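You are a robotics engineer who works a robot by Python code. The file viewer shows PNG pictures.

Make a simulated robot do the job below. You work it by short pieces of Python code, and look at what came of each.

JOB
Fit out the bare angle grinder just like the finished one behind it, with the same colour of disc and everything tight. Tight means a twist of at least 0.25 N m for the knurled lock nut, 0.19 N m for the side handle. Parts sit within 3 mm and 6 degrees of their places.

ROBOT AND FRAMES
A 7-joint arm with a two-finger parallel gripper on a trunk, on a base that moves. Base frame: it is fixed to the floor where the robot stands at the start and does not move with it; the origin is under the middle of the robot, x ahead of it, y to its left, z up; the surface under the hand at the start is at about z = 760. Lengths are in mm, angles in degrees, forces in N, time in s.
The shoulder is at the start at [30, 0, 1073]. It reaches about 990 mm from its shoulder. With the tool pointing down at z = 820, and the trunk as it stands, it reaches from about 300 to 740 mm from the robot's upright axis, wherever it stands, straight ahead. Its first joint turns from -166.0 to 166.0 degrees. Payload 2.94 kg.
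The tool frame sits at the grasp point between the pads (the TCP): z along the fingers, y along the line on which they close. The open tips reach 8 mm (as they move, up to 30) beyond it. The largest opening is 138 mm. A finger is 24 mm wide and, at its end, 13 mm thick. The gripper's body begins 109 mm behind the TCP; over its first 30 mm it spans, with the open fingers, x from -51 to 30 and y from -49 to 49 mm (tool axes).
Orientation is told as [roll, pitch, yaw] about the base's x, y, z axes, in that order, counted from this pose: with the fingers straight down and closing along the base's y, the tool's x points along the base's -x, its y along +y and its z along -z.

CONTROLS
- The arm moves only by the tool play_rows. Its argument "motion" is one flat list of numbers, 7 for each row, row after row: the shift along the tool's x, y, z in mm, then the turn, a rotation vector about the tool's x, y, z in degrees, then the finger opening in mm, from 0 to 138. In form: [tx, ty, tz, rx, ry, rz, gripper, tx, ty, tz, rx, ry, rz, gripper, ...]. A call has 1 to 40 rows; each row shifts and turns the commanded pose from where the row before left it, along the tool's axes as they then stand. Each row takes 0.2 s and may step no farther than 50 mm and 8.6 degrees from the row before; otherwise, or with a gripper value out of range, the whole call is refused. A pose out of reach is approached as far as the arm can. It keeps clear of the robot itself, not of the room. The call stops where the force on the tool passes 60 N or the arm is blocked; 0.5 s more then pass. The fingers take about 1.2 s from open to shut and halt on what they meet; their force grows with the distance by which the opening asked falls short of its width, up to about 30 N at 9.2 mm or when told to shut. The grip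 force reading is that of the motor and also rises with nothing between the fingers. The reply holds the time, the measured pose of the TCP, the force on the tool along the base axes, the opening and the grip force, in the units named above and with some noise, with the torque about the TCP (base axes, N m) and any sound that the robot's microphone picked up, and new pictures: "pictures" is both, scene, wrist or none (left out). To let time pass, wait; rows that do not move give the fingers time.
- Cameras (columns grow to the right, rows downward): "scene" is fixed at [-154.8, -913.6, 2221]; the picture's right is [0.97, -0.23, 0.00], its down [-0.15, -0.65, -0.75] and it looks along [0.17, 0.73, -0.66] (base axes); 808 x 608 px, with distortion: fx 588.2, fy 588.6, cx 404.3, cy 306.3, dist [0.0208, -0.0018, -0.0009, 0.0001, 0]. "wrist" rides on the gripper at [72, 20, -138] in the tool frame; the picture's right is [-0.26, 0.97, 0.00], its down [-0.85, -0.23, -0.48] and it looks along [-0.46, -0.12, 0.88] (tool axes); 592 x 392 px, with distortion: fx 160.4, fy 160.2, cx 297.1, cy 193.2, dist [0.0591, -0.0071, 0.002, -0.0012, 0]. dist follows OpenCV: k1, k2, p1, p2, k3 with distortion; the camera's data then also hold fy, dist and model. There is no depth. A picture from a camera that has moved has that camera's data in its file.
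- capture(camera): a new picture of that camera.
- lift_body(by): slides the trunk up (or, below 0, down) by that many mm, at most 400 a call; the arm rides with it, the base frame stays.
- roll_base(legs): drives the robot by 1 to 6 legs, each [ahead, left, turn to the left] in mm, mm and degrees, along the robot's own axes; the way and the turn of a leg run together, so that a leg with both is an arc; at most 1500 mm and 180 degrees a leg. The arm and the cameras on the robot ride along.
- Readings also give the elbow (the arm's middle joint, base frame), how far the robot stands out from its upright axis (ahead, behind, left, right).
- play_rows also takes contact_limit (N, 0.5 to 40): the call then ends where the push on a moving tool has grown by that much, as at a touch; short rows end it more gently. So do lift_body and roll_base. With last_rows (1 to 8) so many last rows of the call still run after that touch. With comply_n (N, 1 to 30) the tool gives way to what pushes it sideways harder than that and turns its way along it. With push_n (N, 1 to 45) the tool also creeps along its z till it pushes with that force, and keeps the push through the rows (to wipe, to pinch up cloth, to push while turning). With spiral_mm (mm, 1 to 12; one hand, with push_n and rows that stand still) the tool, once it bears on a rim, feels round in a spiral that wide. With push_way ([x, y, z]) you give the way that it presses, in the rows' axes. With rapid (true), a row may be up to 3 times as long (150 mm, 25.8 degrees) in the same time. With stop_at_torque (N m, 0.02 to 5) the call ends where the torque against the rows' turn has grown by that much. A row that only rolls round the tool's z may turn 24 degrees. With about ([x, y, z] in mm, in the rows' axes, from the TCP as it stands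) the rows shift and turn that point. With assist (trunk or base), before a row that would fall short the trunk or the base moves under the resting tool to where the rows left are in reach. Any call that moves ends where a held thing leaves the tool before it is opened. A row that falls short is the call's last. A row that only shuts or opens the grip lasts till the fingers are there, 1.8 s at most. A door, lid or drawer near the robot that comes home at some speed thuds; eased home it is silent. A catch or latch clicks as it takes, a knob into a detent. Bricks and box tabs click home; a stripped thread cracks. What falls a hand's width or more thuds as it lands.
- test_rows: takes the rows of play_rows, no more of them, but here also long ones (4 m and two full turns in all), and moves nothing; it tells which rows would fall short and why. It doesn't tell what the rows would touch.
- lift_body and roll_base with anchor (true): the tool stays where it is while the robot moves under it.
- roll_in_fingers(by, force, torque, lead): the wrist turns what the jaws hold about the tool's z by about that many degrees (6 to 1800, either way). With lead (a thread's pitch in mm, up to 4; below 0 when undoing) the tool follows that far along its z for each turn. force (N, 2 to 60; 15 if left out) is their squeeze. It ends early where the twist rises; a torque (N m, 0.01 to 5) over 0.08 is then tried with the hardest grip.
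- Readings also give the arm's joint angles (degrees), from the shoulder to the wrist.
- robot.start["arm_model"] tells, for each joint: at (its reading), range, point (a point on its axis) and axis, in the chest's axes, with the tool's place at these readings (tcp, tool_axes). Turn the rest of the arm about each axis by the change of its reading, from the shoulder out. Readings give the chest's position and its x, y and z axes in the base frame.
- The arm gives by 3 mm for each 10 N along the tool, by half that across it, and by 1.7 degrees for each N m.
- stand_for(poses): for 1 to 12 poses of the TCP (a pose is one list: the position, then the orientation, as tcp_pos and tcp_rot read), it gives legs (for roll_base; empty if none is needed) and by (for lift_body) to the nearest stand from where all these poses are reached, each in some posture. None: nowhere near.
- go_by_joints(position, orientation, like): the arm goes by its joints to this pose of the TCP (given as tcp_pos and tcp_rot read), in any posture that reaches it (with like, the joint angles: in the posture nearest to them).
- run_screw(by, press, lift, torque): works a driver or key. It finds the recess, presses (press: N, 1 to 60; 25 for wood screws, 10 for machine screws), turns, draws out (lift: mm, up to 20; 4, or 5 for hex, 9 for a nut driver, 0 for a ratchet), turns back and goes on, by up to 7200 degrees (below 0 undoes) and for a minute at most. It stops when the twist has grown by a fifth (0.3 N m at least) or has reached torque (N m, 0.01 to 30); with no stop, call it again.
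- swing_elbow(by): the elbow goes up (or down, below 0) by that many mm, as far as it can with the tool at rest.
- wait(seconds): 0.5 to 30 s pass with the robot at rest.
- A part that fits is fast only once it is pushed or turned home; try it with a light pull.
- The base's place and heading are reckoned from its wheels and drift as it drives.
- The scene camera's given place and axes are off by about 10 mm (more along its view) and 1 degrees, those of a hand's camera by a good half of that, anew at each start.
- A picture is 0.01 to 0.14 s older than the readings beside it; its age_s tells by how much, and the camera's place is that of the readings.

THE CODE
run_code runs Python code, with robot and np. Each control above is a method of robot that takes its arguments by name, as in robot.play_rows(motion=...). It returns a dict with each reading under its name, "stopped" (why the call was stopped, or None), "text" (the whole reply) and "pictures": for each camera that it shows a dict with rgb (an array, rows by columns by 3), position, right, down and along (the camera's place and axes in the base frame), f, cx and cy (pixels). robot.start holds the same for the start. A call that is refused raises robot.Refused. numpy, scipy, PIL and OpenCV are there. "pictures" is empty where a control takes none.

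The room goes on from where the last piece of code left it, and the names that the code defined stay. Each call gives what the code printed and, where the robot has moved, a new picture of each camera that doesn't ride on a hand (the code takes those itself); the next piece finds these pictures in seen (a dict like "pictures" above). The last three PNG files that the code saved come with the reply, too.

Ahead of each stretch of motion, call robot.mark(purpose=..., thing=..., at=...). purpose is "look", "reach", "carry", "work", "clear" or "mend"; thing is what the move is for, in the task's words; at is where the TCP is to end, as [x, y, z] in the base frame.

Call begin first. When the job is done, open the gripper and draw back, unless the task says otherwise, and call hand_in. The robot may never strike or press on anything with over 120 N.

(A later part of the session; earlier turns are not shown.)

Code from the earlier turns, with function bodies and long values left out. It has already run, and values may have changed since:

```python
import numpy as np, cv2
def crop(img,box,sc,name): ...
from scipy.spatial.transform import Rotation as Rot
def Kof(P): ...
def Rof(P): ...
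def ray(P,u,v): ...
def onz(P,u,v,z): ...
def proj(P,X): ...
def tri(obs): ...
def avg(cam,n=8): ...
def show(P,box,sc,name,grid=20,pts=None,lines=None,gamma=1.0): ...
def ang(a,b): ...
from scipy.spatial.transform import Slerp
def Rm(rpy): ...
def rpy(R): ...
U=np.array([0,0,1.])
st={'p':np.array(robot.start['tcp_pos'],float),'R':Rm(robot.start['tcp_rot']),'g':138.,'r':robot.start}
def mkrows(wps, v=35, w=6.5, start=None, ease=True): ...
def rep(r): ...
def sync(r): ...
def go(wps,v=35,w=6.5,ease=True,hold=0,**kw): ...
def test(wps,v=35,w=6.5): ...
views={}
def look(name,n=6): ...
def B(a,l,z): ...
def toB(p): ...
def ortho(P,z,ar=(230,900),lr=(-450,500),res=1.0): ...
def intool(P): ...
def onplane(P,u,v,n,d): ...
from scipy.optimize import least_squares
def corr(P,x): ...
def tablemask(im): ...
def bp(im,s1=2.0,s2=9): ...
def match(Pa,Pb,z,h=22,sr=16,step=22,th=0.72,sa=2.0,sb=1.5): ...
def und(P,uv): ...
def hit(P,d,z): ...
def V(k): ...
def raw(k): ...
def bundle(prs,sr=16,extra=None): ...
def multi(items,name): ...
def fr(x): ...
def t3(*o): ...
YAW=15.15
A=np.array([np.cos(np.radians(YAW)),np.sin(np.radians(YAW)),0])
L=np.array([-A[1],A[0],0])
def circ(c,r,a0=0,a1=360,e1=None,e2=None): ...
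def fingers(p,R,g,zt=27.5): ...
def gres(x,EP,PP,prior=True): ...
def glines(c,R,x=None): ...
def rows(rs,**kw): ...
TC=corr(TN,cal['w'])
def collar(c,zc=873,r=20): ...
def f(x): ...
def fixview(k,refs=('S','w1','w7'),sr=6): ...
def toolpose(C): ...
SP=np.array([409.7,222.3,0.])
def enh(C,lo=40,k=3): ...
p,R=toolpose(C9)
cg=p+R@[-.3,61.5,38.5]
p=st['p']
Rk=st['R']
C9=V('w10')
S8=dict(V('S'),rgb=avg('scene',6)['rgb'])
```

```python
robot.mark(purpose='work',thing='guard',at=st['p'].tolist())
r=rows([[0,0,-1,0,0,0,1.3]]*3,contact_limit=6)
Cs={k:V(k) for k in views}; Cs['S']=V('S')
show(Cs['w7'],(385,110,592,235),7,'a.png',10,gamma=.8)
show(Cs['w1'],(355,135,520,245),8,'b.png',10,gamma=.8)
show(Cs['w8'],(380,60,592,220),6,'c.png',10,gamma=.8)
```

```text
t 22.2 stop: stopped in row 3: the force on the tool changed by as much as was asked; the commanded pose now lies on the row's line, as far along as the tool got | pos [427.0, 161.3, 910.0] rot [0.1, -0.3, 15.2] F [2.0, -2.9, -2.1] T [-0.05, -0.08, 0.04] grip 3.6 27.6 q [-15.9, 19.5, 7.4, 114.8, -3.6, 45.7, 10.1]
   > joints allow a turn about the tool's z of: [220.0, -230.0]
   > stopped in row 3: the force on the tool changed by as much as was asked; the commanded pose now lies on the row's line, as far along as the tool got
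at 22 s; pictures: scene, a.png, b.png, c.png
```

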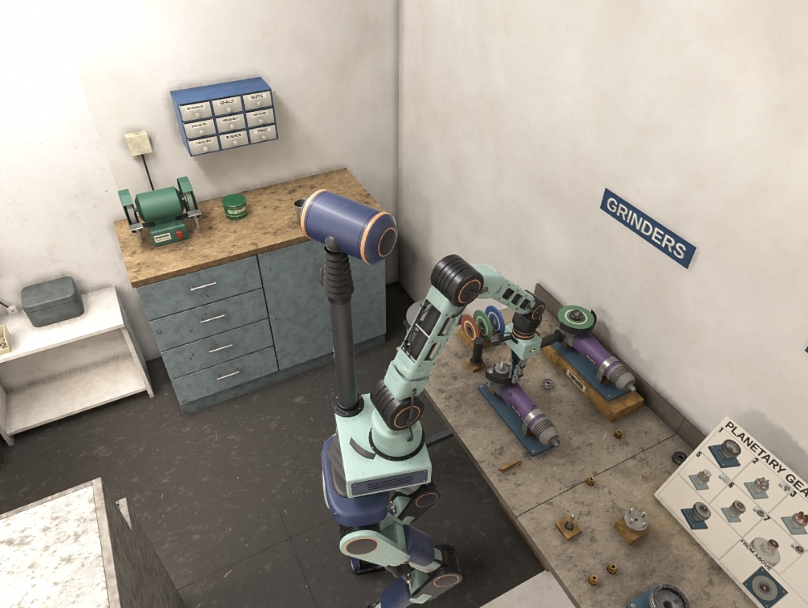

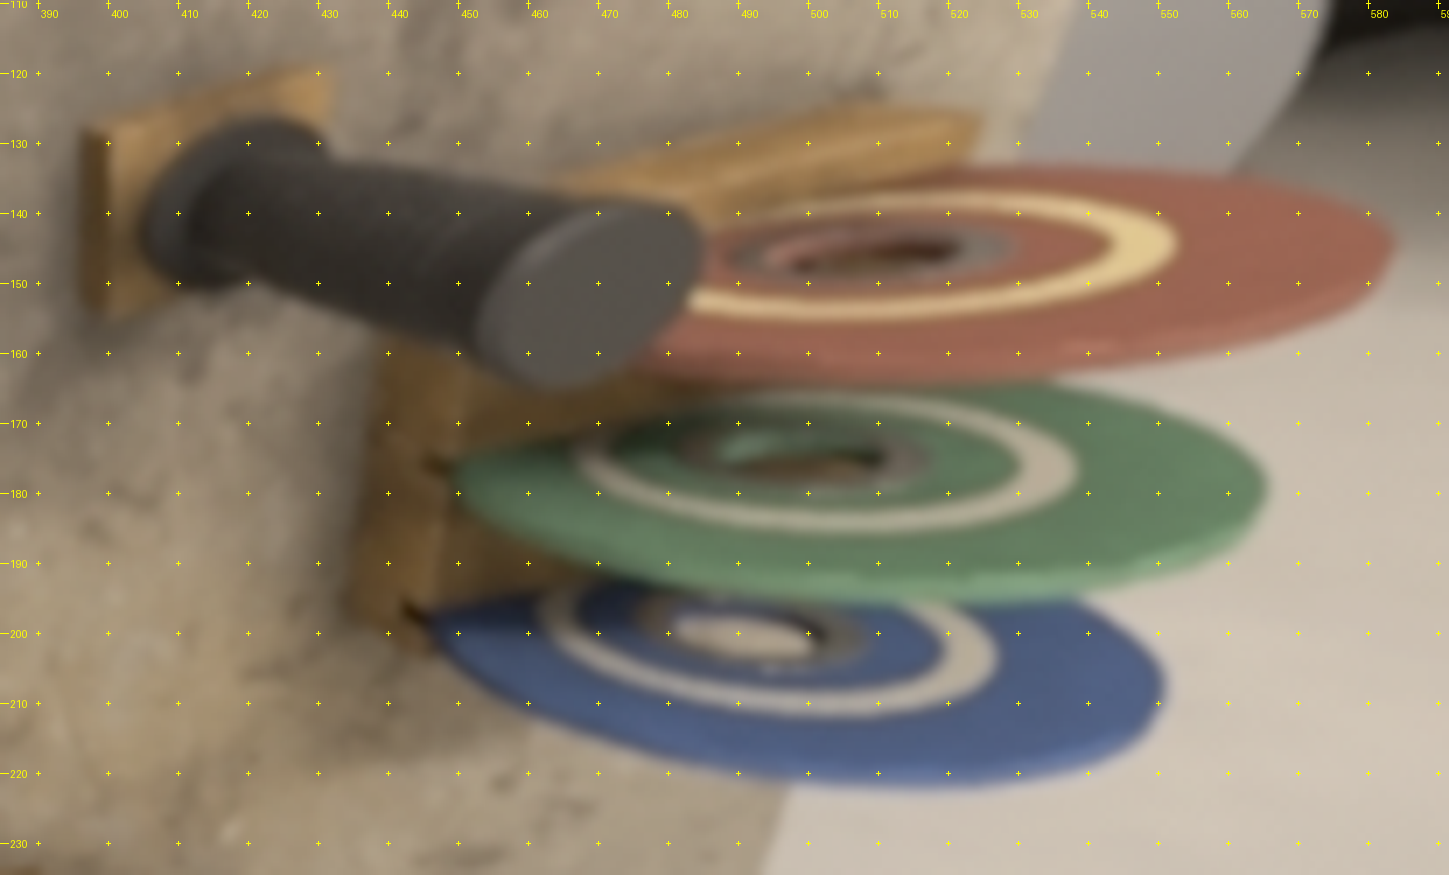

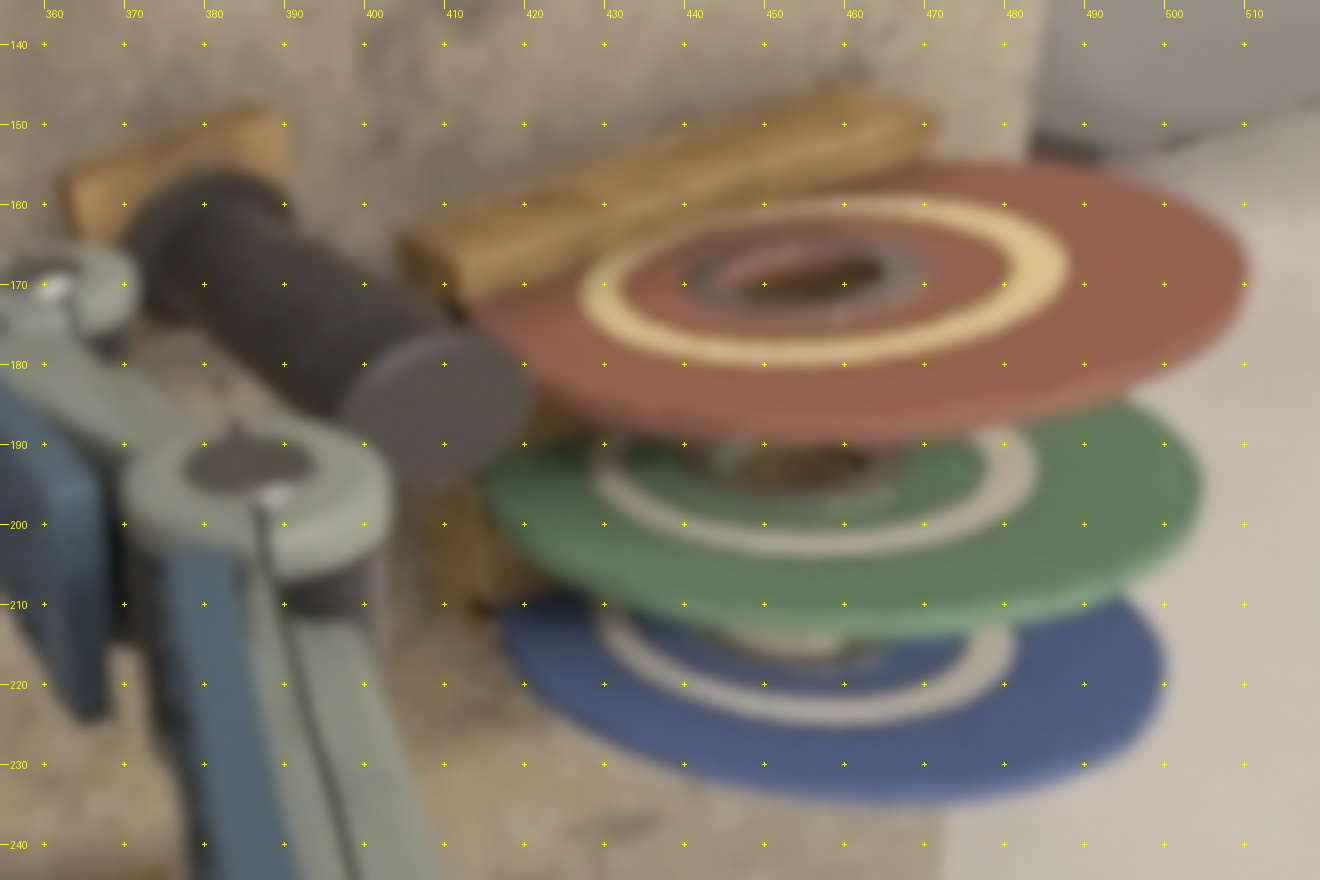

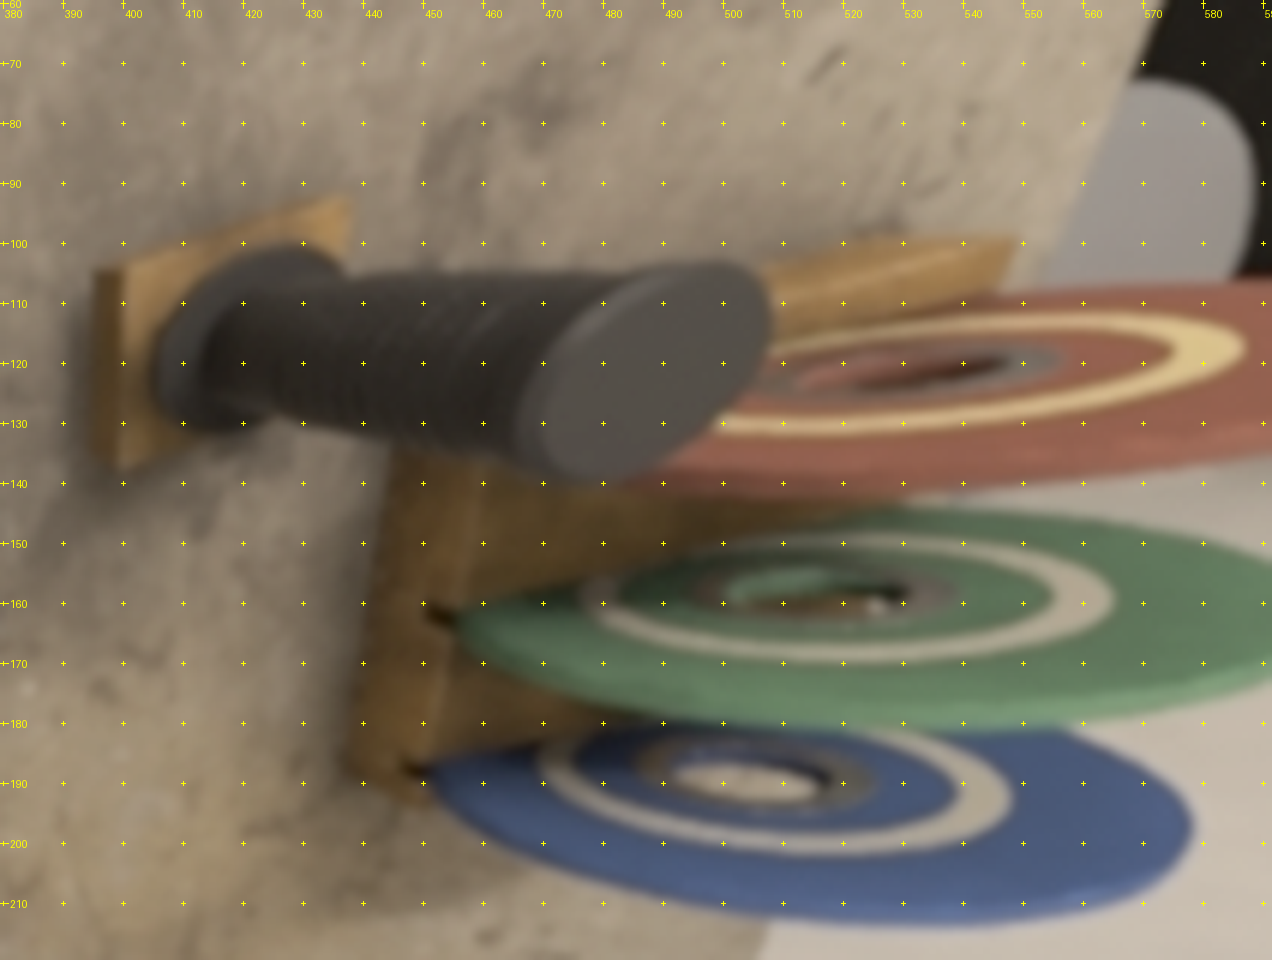

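```python
ring={'w7':[(468.3,175),(478,181),(505,184.3),(525,182.3),(534.3,176.3),(525,169.7),(505,166.7)],'w8':[(479,158.5),(495,165.5),(520,168),(548,165),(560,159),(548,152),(522,149.5)],'w1':[(430.5,193),(440,199.8),(457,202.5),(474,199.5),(481,193)],'S':[(479,316.2),(476.2,320.5),(487,329.5),(484.5,334.8)]}
def cdist(C,uvs,c,r,e1,e2):
    t=np.linspace(0,2*np.pi,361)[:,None]; q=proj(C,c+r*(np.cos(t)*e1+np.sin(t)*e2)); o=[]
    for uv in uvs:
        i=np.argmin(np.linalg.norm((q[:-1]+q[1:])/2-uv,axis=1)); d=q[i+1]-q[i]; d/=np.linalg.norm(d); e=uv-q[i]; o.append(d[0]*e[1]-d[1]*e[0])
    return o
def f(x):
    R=Rot.from_euler('yz',x[3:5],degrees=True).as_matrix(); o=[]
    for k in ring: o+=cdist(Cs[k],ring[k],x[:3],x[5],R[:,1],R[:,2])
    o+=cdist(Cs['w7'],[(565.8,178),(555,169),(540,165)],x[:3],x[6],R[:,1],R[:,2])+cdist(Cs['w8'],[(560,146),(580,151)],x[:3],x[6],R[:,1],R[:,2])+cdist(Cs['w1'],[(504.8,194),(499,186)],x[:3],x[6],R[:,1],R[:,2])
    b=x[:3]+x[7]*R[:,0]
    o+=cdist(Cs['w7'],[(520,196),(500,195.3),(545,193.3),(470,190)],b,x[6],R[:,1],R[:,2])+cdist(Cs['w8'],[(540,181.5),(510,180.3),(570,179)],b,x[6],R[:,1],R[:,2])+cdist(Cs['w1'],[(465,214.3),(490,210)],b,x[6],R[:,1],R[:,2])
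    return o
s=least_squares(f,[445,480,815,0,15,30,57,6]); print(s.x,np.abs(s.fun).max()); DX=s.x.copy(); print(toB(DX[:3]))
top={'w7':[(465,165),(480,157),(485,146)],'w8':[(480,139.7),(498,130),(508.3,113),(497,103)],'w1':[(420.7,185),(410,194.7)],'S':[(478.6,336.7),(483.2,340)]}
fl={'w7':[(404.5,143),(411,131),(422,126.2),(431,131),(413,151)],'w8':[(404.8,121),(412,107),(427,100.2),(437,105),(415,131.5)],'w1':[(383,155.5),(374,159),(391,162),(377,175)],'S':[(476,365.3),(469.6,361)]}
def f(x):
    o=[]
    for k in top:o+=cdist(Cs[k],top[k],x[:3],x[3],A,L)
    for k in fl:o+=cdist(Cs[k],fl[k],x[4:7],x[7],A,L)
    return o+list((x[:2]-x[4:6])*.5)
s=least_squares(f,[380,350,870,15,380,350,775,20]); print(s.x,np.abs(s.fun).max()); HX=s.x.copy(); print(toB(HX[:3]))
print('nut',*t3(('S',547.8,382.3),('w0',283.7,241),('w1',321.3,238.5)))
print('hole',*t3(('S',486.8,382.3),('w0',257.5,207),('w1',314,176)))
print('ref handle end',*t3(('S',535,345.3),('w0',299,255.5),('w1',362.3,262.7),('w7',387.3,247.7)))
print('ref nut',*t3(('S',576.3,313.5),('w0',322.6,304)),*t3(('S',575.7,316.3),('w0',321.7,300)))
print(toB(SP))
```

```text
[431.9  471.74 818.79   0.02  14.49  33.12  57.28   6.64] 1.4495616981712784
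[540.17 342.47 818.79]
[375.5  346.7  880.09  16.52 375.25 346.58 784.38  21.36] 0.7865504712585325
[453.06 236.51 880.09]
nut [580.43 219.99 766.04] [2.0, 2.4, 0.9]
hole [362.58 209.94 829.36] [1.0, 1.3, 0.9]
ref handle end [548.   291.61 875.64] [0.5, 0.3, 0.2, 0.4]
ref nut [691.66 330.43 951.5 ] [0.4, 0.4] [691.45 329.28 940.1 ] [0.6, 0.6]
[453.56 107.5    0.  ]
at 22 s; pictures: none, as the robot has not moved
```

```python
sync(st['r']); p=st['p']; Rk=st['R']
Rp=Rm([0,0,YAW+90])
dc=B(543.3,342.5,818.8); pd=dc+[0,0,61]
robot.mark(purpose='clear',thing='guard',at=(p+40*U).tolist())
r=rows([[0,0,0,0,0,0,14],[0,0,-8,0,0,0,20],[0,0,-16,0,0,0,24],[0,0,-16,0,0,0,24]])
robot.mark(purpose='reach',thing='green disc',at=pd.tolist())
r=go([(B(510,220,965),Rm([0,0,YAW+55]),24),(pd+45*U,Rp,24)],v=32,w=7.5)
P=look('d1'); fixview('d1'); C=V('d1'); print(toolpose(C)[0],toB(toolpose(C)[0]))
ln=[circ(dc-3*A,57.5,0,360,L,U),circ(dc+3*A,57.5,0,360,L,U)]
show(C,(0,0,592,392),2,'a.png',50); show(C,(220,90,380,240),6,'b.png',10,lines=ln)
```

```text
t 23.7 stop: None | pos [425.9, 163.1, 951.8] rot [0.1, -0.4, 15.2] F [-0.8, 0.2, 0.4] T [-0.01, 0.01, 0.01] grip 24.0 0.1 q [-15.7, 15.6, 7.8, 112.3, -2.8, 52.0, 9.7]
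   > joints allow a turn about the tool's z of: [170.0, -230.0]
t 26.9 stop: None | pos [434.6, 472.2, 922.7] rot [0.0, 0.6, 105.0] F [0.8, 0.9, -0.6] T [-0.02, 0.01, 0.02] grip 24.0 0.0 q [-35.6, 49.4, 26.4, 65.0, -21.4, 70.5, -43.9]
   > joints allow a turn about the tool's z of: [240.0, -140.0]
d1 235 [-1.05 -1.44 -1.    0.06 -0.05 -0.08] 0.13856606157628448
[434.74 471.   922.48] [542.73 341.01 922.48]
at 27 s; pictures: scene, a.png, b.png
```

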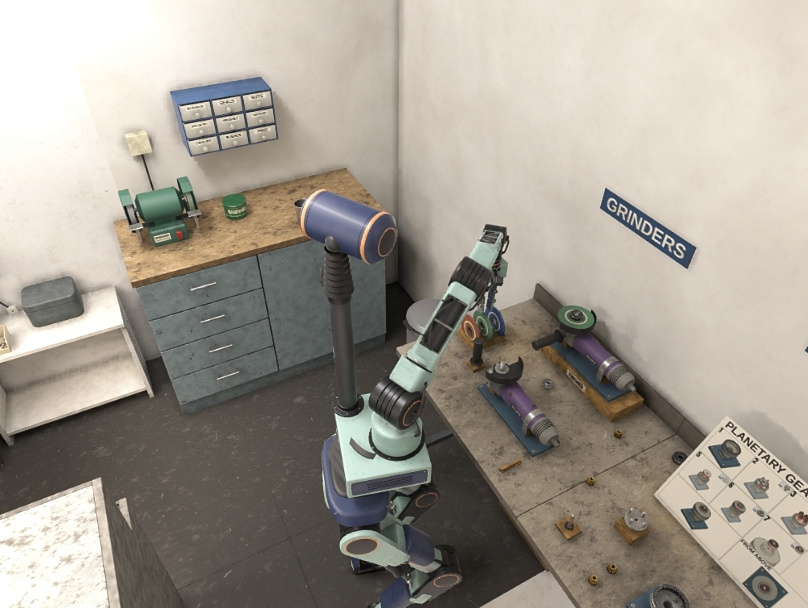

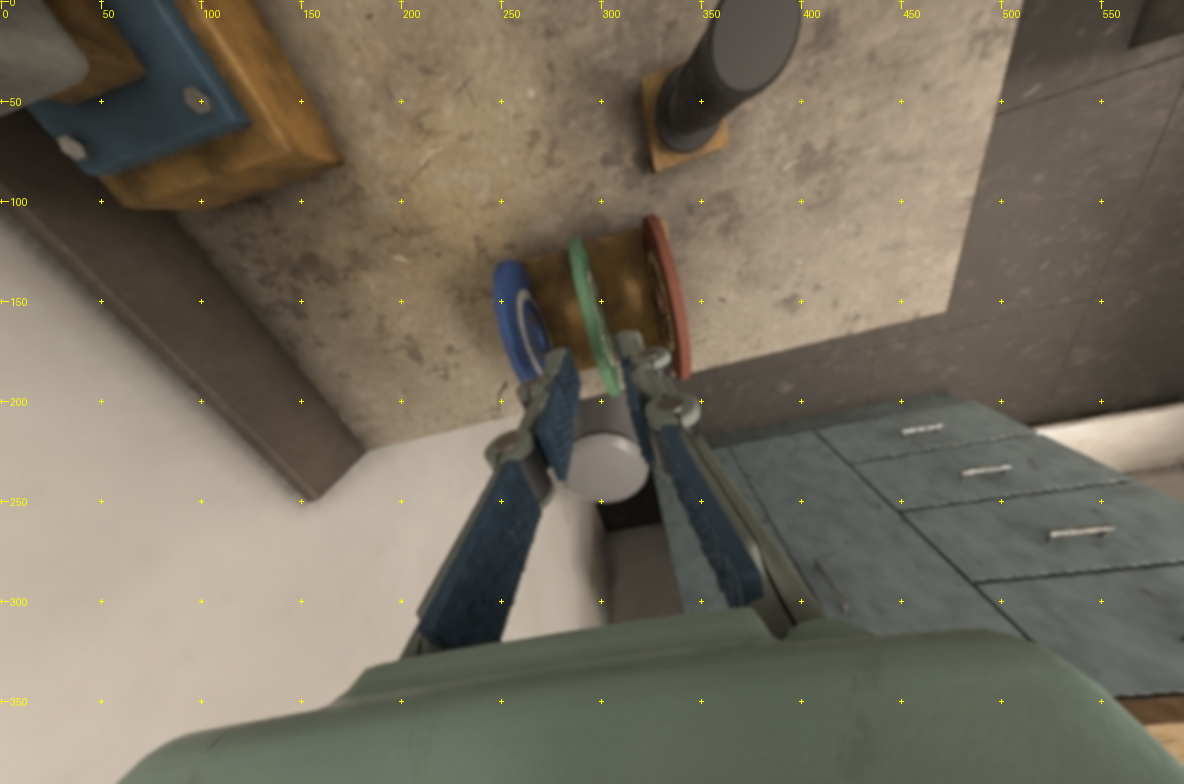

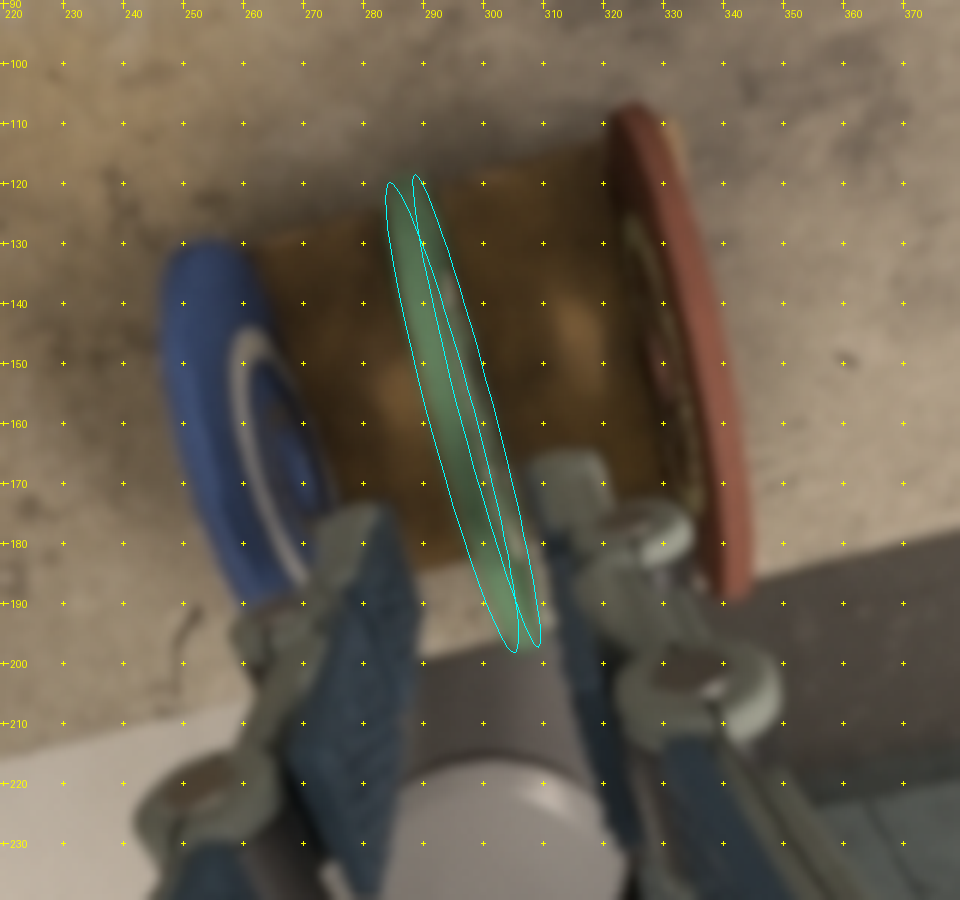

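```python
def vsync(k):
    p,R=toolpose(V(k)); st['p']=p; st['R']=R
vsync('d1')
r=go([(pd,Rp,15)],v=14)
r=rows([[0,0,0,0,0,0,11],[0,0,0,0,0,0,7],[0,0,0,0,0,0,3.8],[0,0,0,0,0,0,0]])
P=look('d2'); fixview('d2'); C=V('d2'); vsync('d2'); print(toB(st['p']),rpy(st['R']), st['R'].T@(dc-st['p']))
show(C,(220,90,380,240),6,'b.png',10,lines=ln)
am=robot.start['arm_model']
def fk(q):
    R=np.eye(3);t=np.zeros(3);pts=[]
    for i in range(7):
        a=np.array(am['axis'][i]);a=a/np.linalg.norm(a);p=np.array(am['point'][i]);Q=Rot.from_rotvec(a*(q[i]-am['at'][i]),degrees=True).as_matrix()
        pts.append(R@p+t); t=R@(p-Q@p)+t;R=R@Q
    return R@am['tcp']+t,R@np.array(am['tool_axes']).T,np.array(pts)
def ik(p,R,q0,chest=(0.1,1.1,1074),head=0):
    H=Rot.from_euler('z',head,degrees=True).as_matrix(); p=H.T@(np.array(p)-chest);R=H.T@R; lo,hi=np.array(am['range']).T
    def f(q):
        a,b,_=fk(q); return np.r_[a-p,Rot.from_matrix(b@R.T).as_rotvec()*300,(q-q0)*0.01]
    s=least_squares(f,np.clip(q0,lo+.1,hi-.1),bounds=(lo,hi)); return s.x,np.linalg.norm(s.fun[:6]),fk(s.x)[2]@H.T+chest
q=np.array(r['joint angles']); print(fk(q)[0]+[0.1,1.1,1074])
def Rside(phi):
    d=np.sin(np.radians(phi))*A-np.cos(np.radians(phi))*L; return np.array([np.cross(U,d),U,d]).T
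for phi in (25,35,45):
    R=Rside(phi); a=ik(SP-61*R[:,2]+876*U,R,q); print(phi,a[0],a[1],a[2][[3,5]],np.degrees(Rot.from_matrix(R@Rp.T).as_rotvec()))
    test([(pd+70*U,Rp,0),(SP-61*R[:,2]+1000*U+30*L,R,0),(SP-61*R[:,2]+876*U,R,0)],w=8)
```

```text
t 28.6 stop: None | pos [434.4, 472.7, 879.6] rot [0.2, -0.3, 105.0] F [0.4, -0.2, -0.9] T [0.01, -0.01, 0.05] grip 14.0 0.0 q [-35.3, 51.8, 25.9, 68.0, -21.9, 64.9, -43.5]
   > joints allow a turn about the tool's z of: [250.0, -140.0]
t 34.6 stop: None | pos [434.6, 473.2, 879.7] rot [0.2, -0.3, 105.0] F [0.0, 0.4, 0.2] T [0.0, 0.01, -0.02] grip 6.0 6.3 q [-35.3, 51.9, 25.9, 67.7, -21.9, 65.0, -43.5]
   > mean force: [0.0, 0.12, 0.15]
   > joints allow a turn about the tool's z of: [250.0, -140.0]
d2 206 [-0.82 -2.01 -0.78 -0.12 -0.09  0.05] 0.13926404735192932
[542.25 342.11 879.67] [  0.19  -0.34 105.12] [-0.03 -1.26 60.87]
[435.05 474.48 881.28]
25 [ -63.54   66.6     9.63   92.37  -66.79  107.07 -105.65] 0.0017828343272534438 [[ 178.17  311.42 1185.93]
 [ 194.98  476.83  876.09]] [-98.75  30.85  87.26]
25 rows
would fall short: row 8, 9, 10, 12 (row 8: joint 6 at its end (1 is at the shoulder); short by 10.0 mm and 8.0 degrees; another posture of the arm reaches the last pose; with assist the robot looks for a place from which the rows are in reach)
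35 [-66.09  63.4    9.46 103.51 -71.87 102.37 -99.91] 0.001504847363728846 [[ 161.54  311.46 1204.96]
 [ 154.05  435.68  876.09]] [-103.69   22.7    94.15]
26 rows
would fall short: row 9 (row 9: joint 6 at its end (1 is at the shoulder); short by 5.0 mm and 4.0 degrees; another posture of the arm reaches the last pose; with assist the robot looks for a place from which the rows are in reach)
45 [-68.54  61.1    8.94 114.04 -77.87  98.74 -93.35] 0.0015290818400568867 [[ 146.41  311.57 1218.34]
 [ 120.88  388.05  876.08]] [-108.25   13.96  100.84]
27 rows
every row is in reach
at 35 s; pictures: scene, b.png
```

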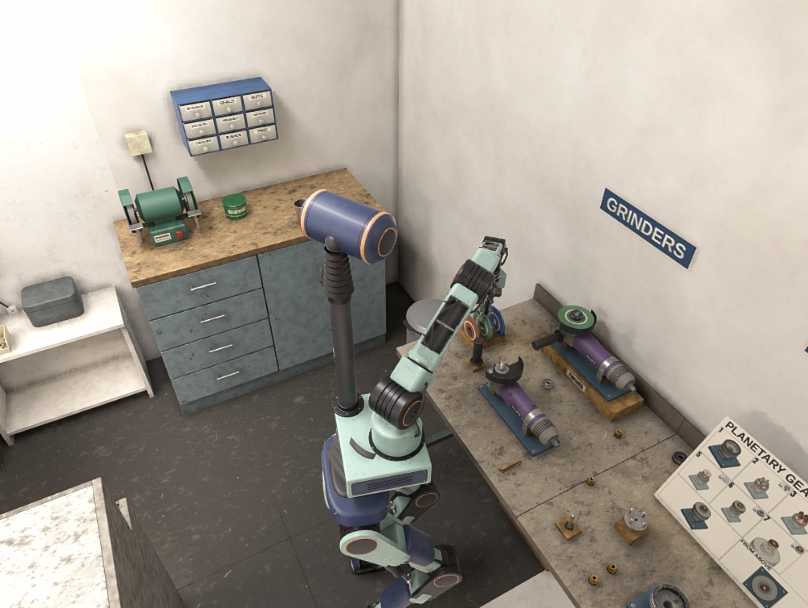

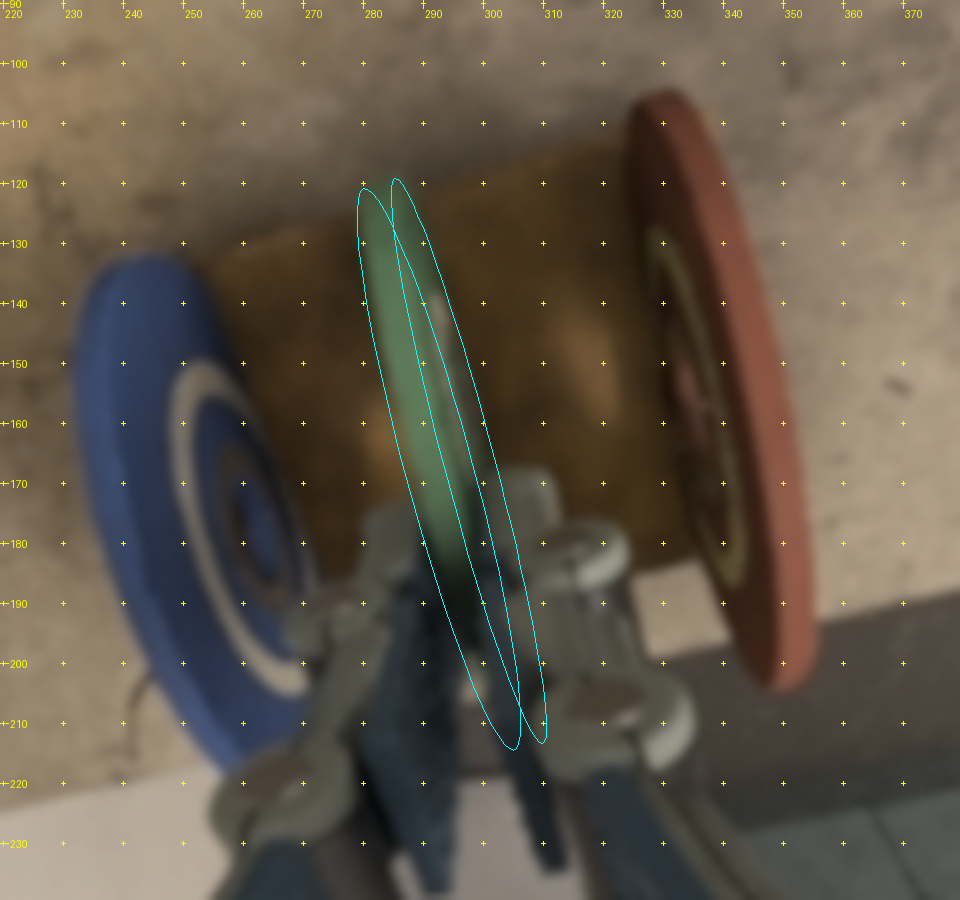

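```python
RS=Rside(47); pS=SP-61*RS[:,2]
robot.mark(purpose='carry',thing='green disc',at=(pS+876*U).tolist())
r=go([(st['p']+14*U,st['R'],0)],v=8)
print(r['gripper_force'])
if r['gripper_force']>20:
    test([(pd+70*U,Rp,0),(pd+135*U-15*A,Rp,0),(pS+1000*U+25*L,Rside(47),0),(pS+915*U,RS,0)],w=8)
P=look('d3'); T=dict(TC,rgb=P['rgb']); ex,ey,ez=np.eye(3)
show(T,(220,90,380,240),6,'b.png',10,lines=[circ([0,3,61],57.5,0,360,ex,ez),circ([0,-3,61],57.5,0,360,ex,ez)])
```

```text
t 35.8 stop: None | pos [433.1, 475.0, 893.3] rot [0.3, -0.3, 105.0] F [-0.4, 0.0, -1.8] T [-0.04, 0.04, 0.0] grip 6.0 6.3 q [-35.4, 51.2, 26.1, 66.7, -21.5, 66.7, -43.8]
   > joints allow a turn about the tool's z of: [250.0, -140.0]
6.3
at 36 s; pictures: scene, b.png
```

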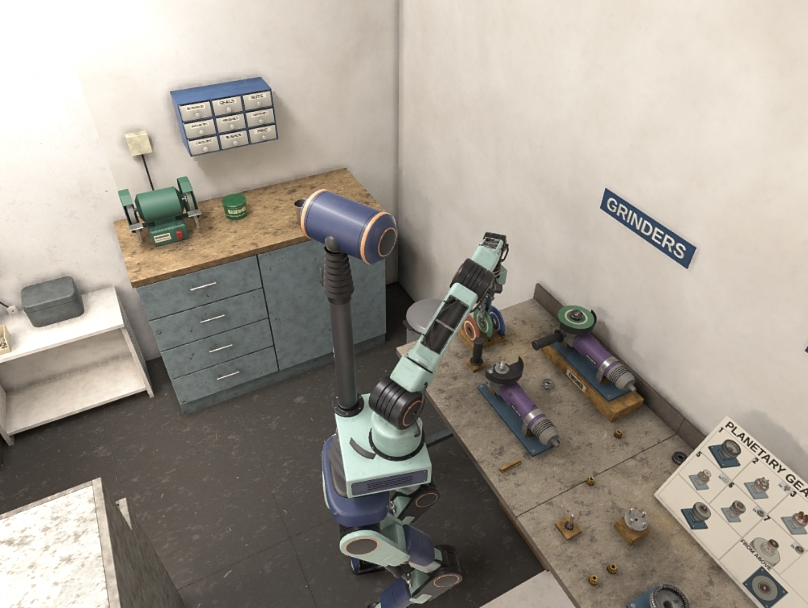

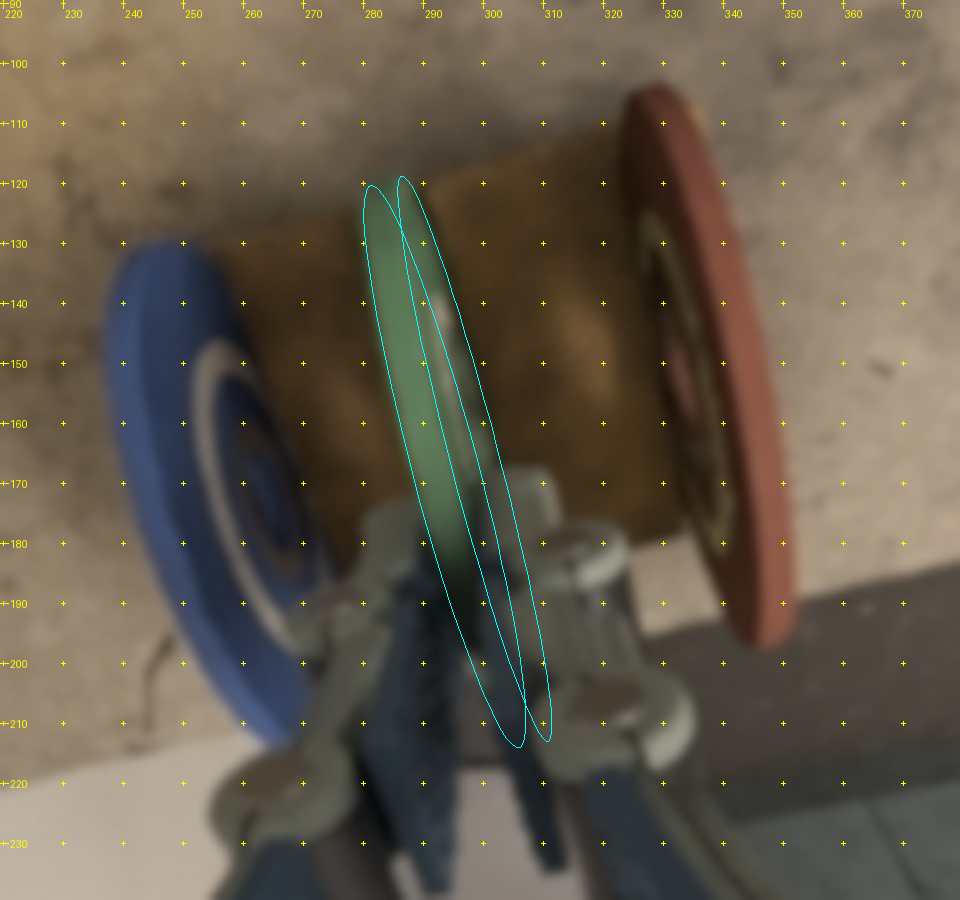

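```python
r=rows([[0,0,0,0,0,0,4.6],[0,0,0,0,0,0,0]])
P=look('d3'); T=dict(TC,rgb=P['rgb'])
show(T,(220,90,380,240),5,'b.png',10,lines=[circ([0,3,61],57.5,0,360,ex,ez),circ([0,-3,61],57.5,0,360,ex,ez)])
```

```text
t 41.1 stop: None | pos [433.1, 475.1, 892.9] rot [0.3, -0.3, 105.0] F [0.0, 0.6, -1.1] T [0.02, 0.02, 0.04] grip 6.0 6.0 q [-35.4, 51.2, 26.1, 66.7, -21.5, 66.7, -43.8]
   > mean force: [-0.03, -0.03, -1.51]
   > joints allow a turn about the tool's z of: [250.0, -140.0]
at 41 s; pictures: scene, b.png
```

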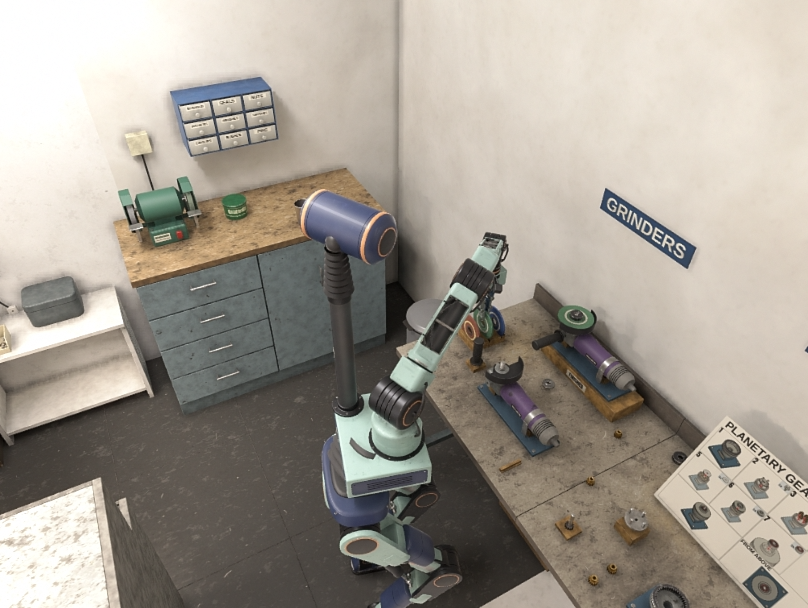

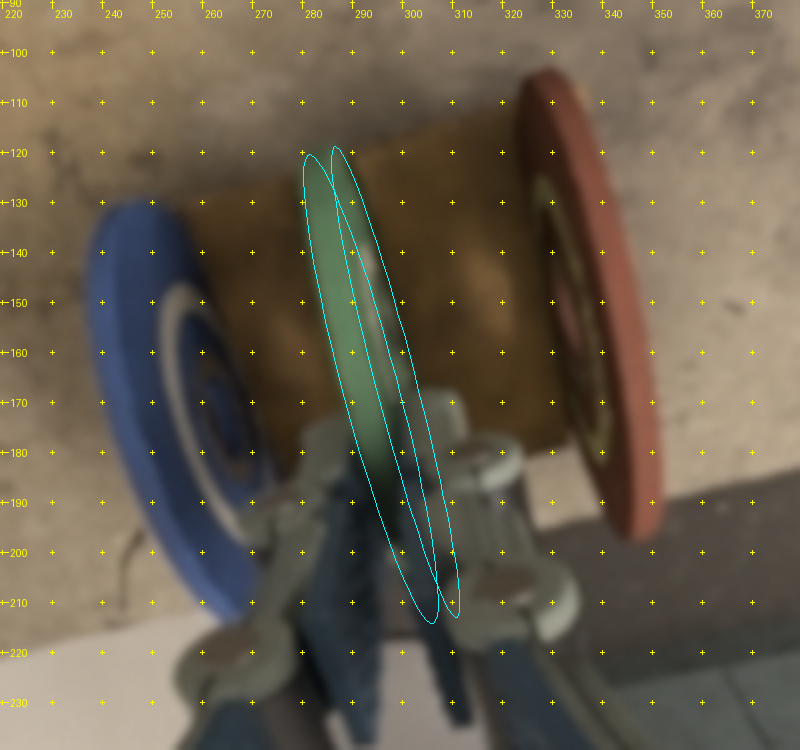

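```python
robot.mark(purpose='mend',thing='green disc',at=pd.tolist())
r=rows([[0.6,-0.6,6,0,0,0,0],[0.4,-0.4,5,0,0,0,0],[0,0,2.6,0,0,0,0],[0,0,0,0,0,0,0],[0,0,0,0,0,0,9.5],[0,0,0,0,0,0,0]])
P=look('d3'); T=dict(TC,rgb=P['rgb']); fixview('d3'); vsync('d3'); print(toB(st['p']),st['R'].T@(dc-st['p']))
show(T,(220,90,380,240),5,'b.png',10,lines=[circ([0,3,61],57.5,0,360,ex,ez),circ([0,-3,61],57.5,0,360,ex,ez)])
```

```text
t 43.0 stop: None | pos [436.8, 473.6, 880.5] rot [0.3, -0.3, 105.0] F [-0.3, 0.2, -0.4] T [-0.01, -0.01, -0.01] grip 6.0 29.7 q [-35.3, 52.2, 25.8, 67.0, -21.8, 65.5, -43.9]
   > mean force: [-0.13, -0.1, -0.17]
   > joints allow a turn about the tool's z of: [250.0, -140.0]
d3 203 [-0.06 -1.69 -1.07 -0.06  0.    0.05] 0.1434031560842186
[544.92 341.18 880.46] [-0.96  1.31 61.67]
at 43 s; pictures: scene, b.png
```

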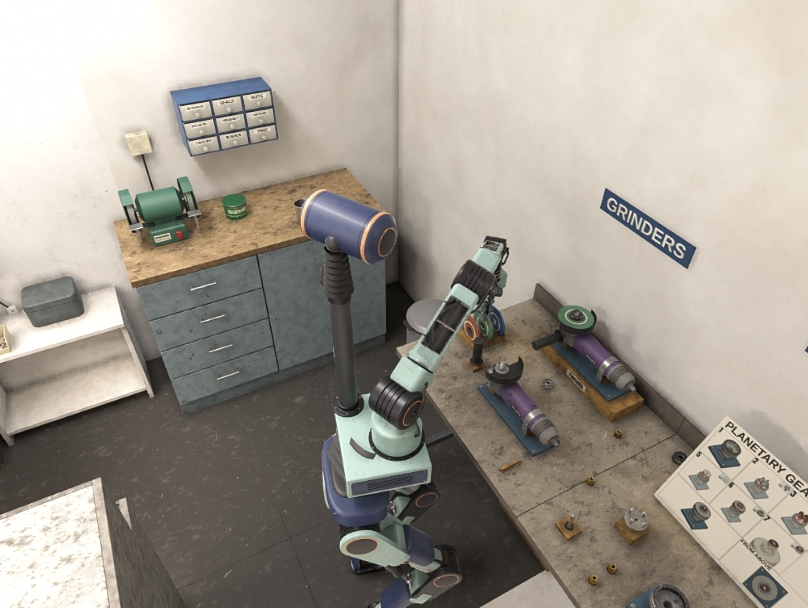

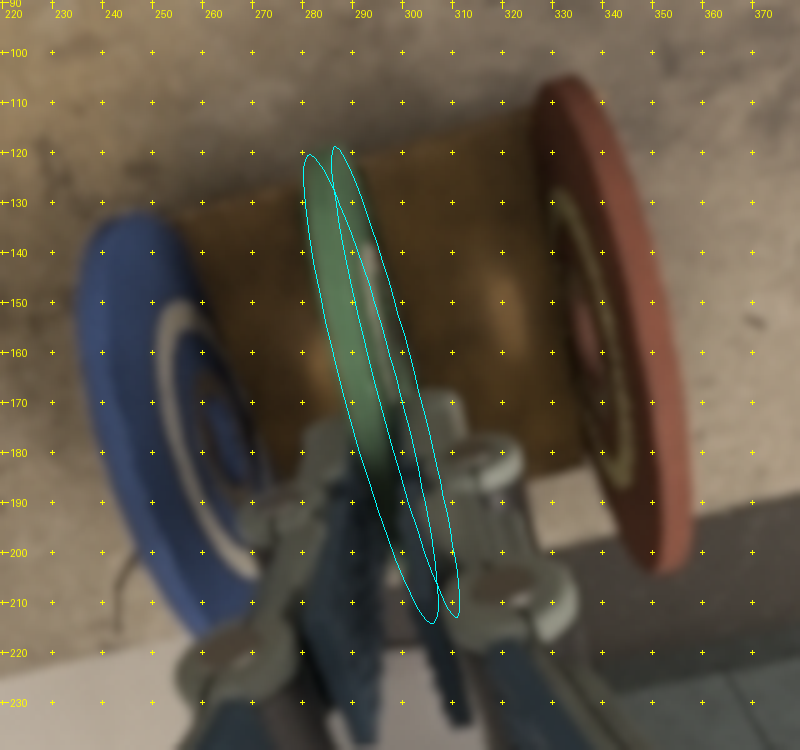

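```python
from scipy.spatial import cKDTree
def poses(rs,start=None):
    p,R=(st['p'].copy(),st['R'].copy()) if start is None else start;o=[]
    for x in rs: p=p+R@x[:3];R=R@Rot.from_rotvec(x[3:6],degrees=True).as_matrix();o.append((p,R))
    return o
def boxp(lo,hi,n=6): return np.array(np.meshgrid(*[np.linspace(a,b,n) for a,b in zip(lo,hi)])).reshape(3,-1).T
def cyl(c,r,z0,z1): return np.vstack([circ([c[0],c[1],z],rr) for z in np.linspace(z0,z1,10) for rr in (r,r/2)])
obs={'discs':np.vstack([circ(B(a,342.5,819),rr,0,360,L,U) for a in(486,492,594,600) for rr in(57.5,45,30)]),'handle':cyl(HX[:2],17,780,880),'guard':np.vstack([circ(SP+897*U,63,180,360),cyl(SP,7,880,901)]),
 'ref':np.vstack([boxp([605,120,858],[720,158,893],8)@np.array([A,L,U]),cyl([691,329],64,900,955)])}
hand=np.vstack([boxp([-51,-49,-170],[30,49,-109]),boxp([55,0,-165],[92,40,-125],4),boxp([-16,-35,-109],[16,35,5]),boxp([-45,-45,-320],[45,45,-170])])
def clear(wps,held,**k):
    ps=poses(mkrows(wps,**k))
    for n,o in obs.items():
        t=cKDTree(o); print(n,[round(min(t.query(X@R.T+p)[0].min() for p,R in ps)) for X in (hand,held)],end='; ')
    print()
disc=np.vstack([circ([0,0,61.5],rr,0,360,ex,ez) for rr in(57.5,40,20)])
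RS=Rside(47); pS=SP-61.5*RS[:,2]
sl=Slerp([0,1],Rot.from_matrix([st['R'],RS])); p=st['p']
wps=[(p+45*U,st['R'],0),(p+122*U-20*L,sl(0.06).as_matrix(),0),(B(465,220,985),sl(0.62).as_matrix(),0),(pS+935*U+8*L,sl(0.97).as_matrix(),0),(pS+916*U,RS,0)]
clear(wps,disc,v=28,w=7.5); test(wps,v=28,w=7.5)
```

```text
discs [16, 34]; handle [52, 21]; guard [29, 20]; ref [150, 87]; 
26 rows
every row is in reach
at 43 s; pictures: scene
```

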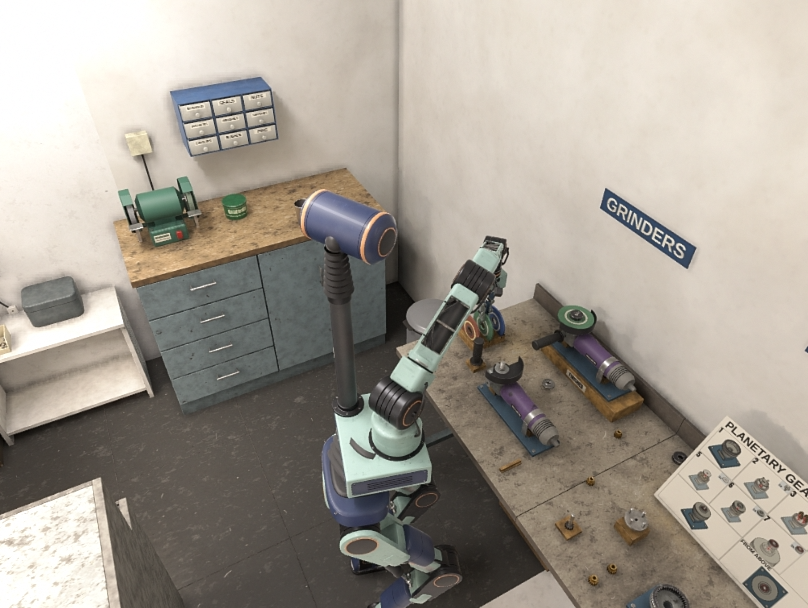

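```python
wps[1]=(p+128*U-18*L,sl(0.06).as_matrix(),0); wps[2]=(B(465,220,1000),sl(0.62).as_matrix(),0)
clear(wps,disc,v=28,w=7.5)
robot.mark(purpose='carry',thing='green disc',at=(pS+876*U).tolist())
r=go(wps,v=28,w=7.5)
P=look('d4',10); C=V('d4'); T=dict(TC,rgb=P['rgb'])
show(C,(0,0,592,392),2,'a.png',50)
spl=[circ(SP+877*U,11),circ(SP+901*U,6),circ(SP+872*U,21),circ(SP+897*U,62,180,360)]
multi([(C,(235,100,335,240),7,{'grid':10,'lines':spl,'gamma':.8}),(T,(235,100,335,240),7,{'grid':10,'gamma':.8,'lines':[circ([0,3,61.5],57.5,0,360,ex,ez),circ([0,-3,61.5],57.5,0,360,ex,ez)]})],'b.png')
```

```text
discs [17, 38]; handle [55, 30]; guard [29, 20]; ref [158, 92]; 
t 48.9 stop: None | pos [355.6, 253.7, 914.8] rot [90.2, 0.0, -118.0] F [-0.2, 0.8, -1.5] T [0.03, 0.09, 0.0] grip 6.0 29.8 q [-68.9, 54.7, 9.2, 118.7, -78.7, 98.9, -95.2]
   > joints allow a turn about the tool's z of: [270.0, -70.0]
at 49 s; pictures: scene, a.png, b.png
```

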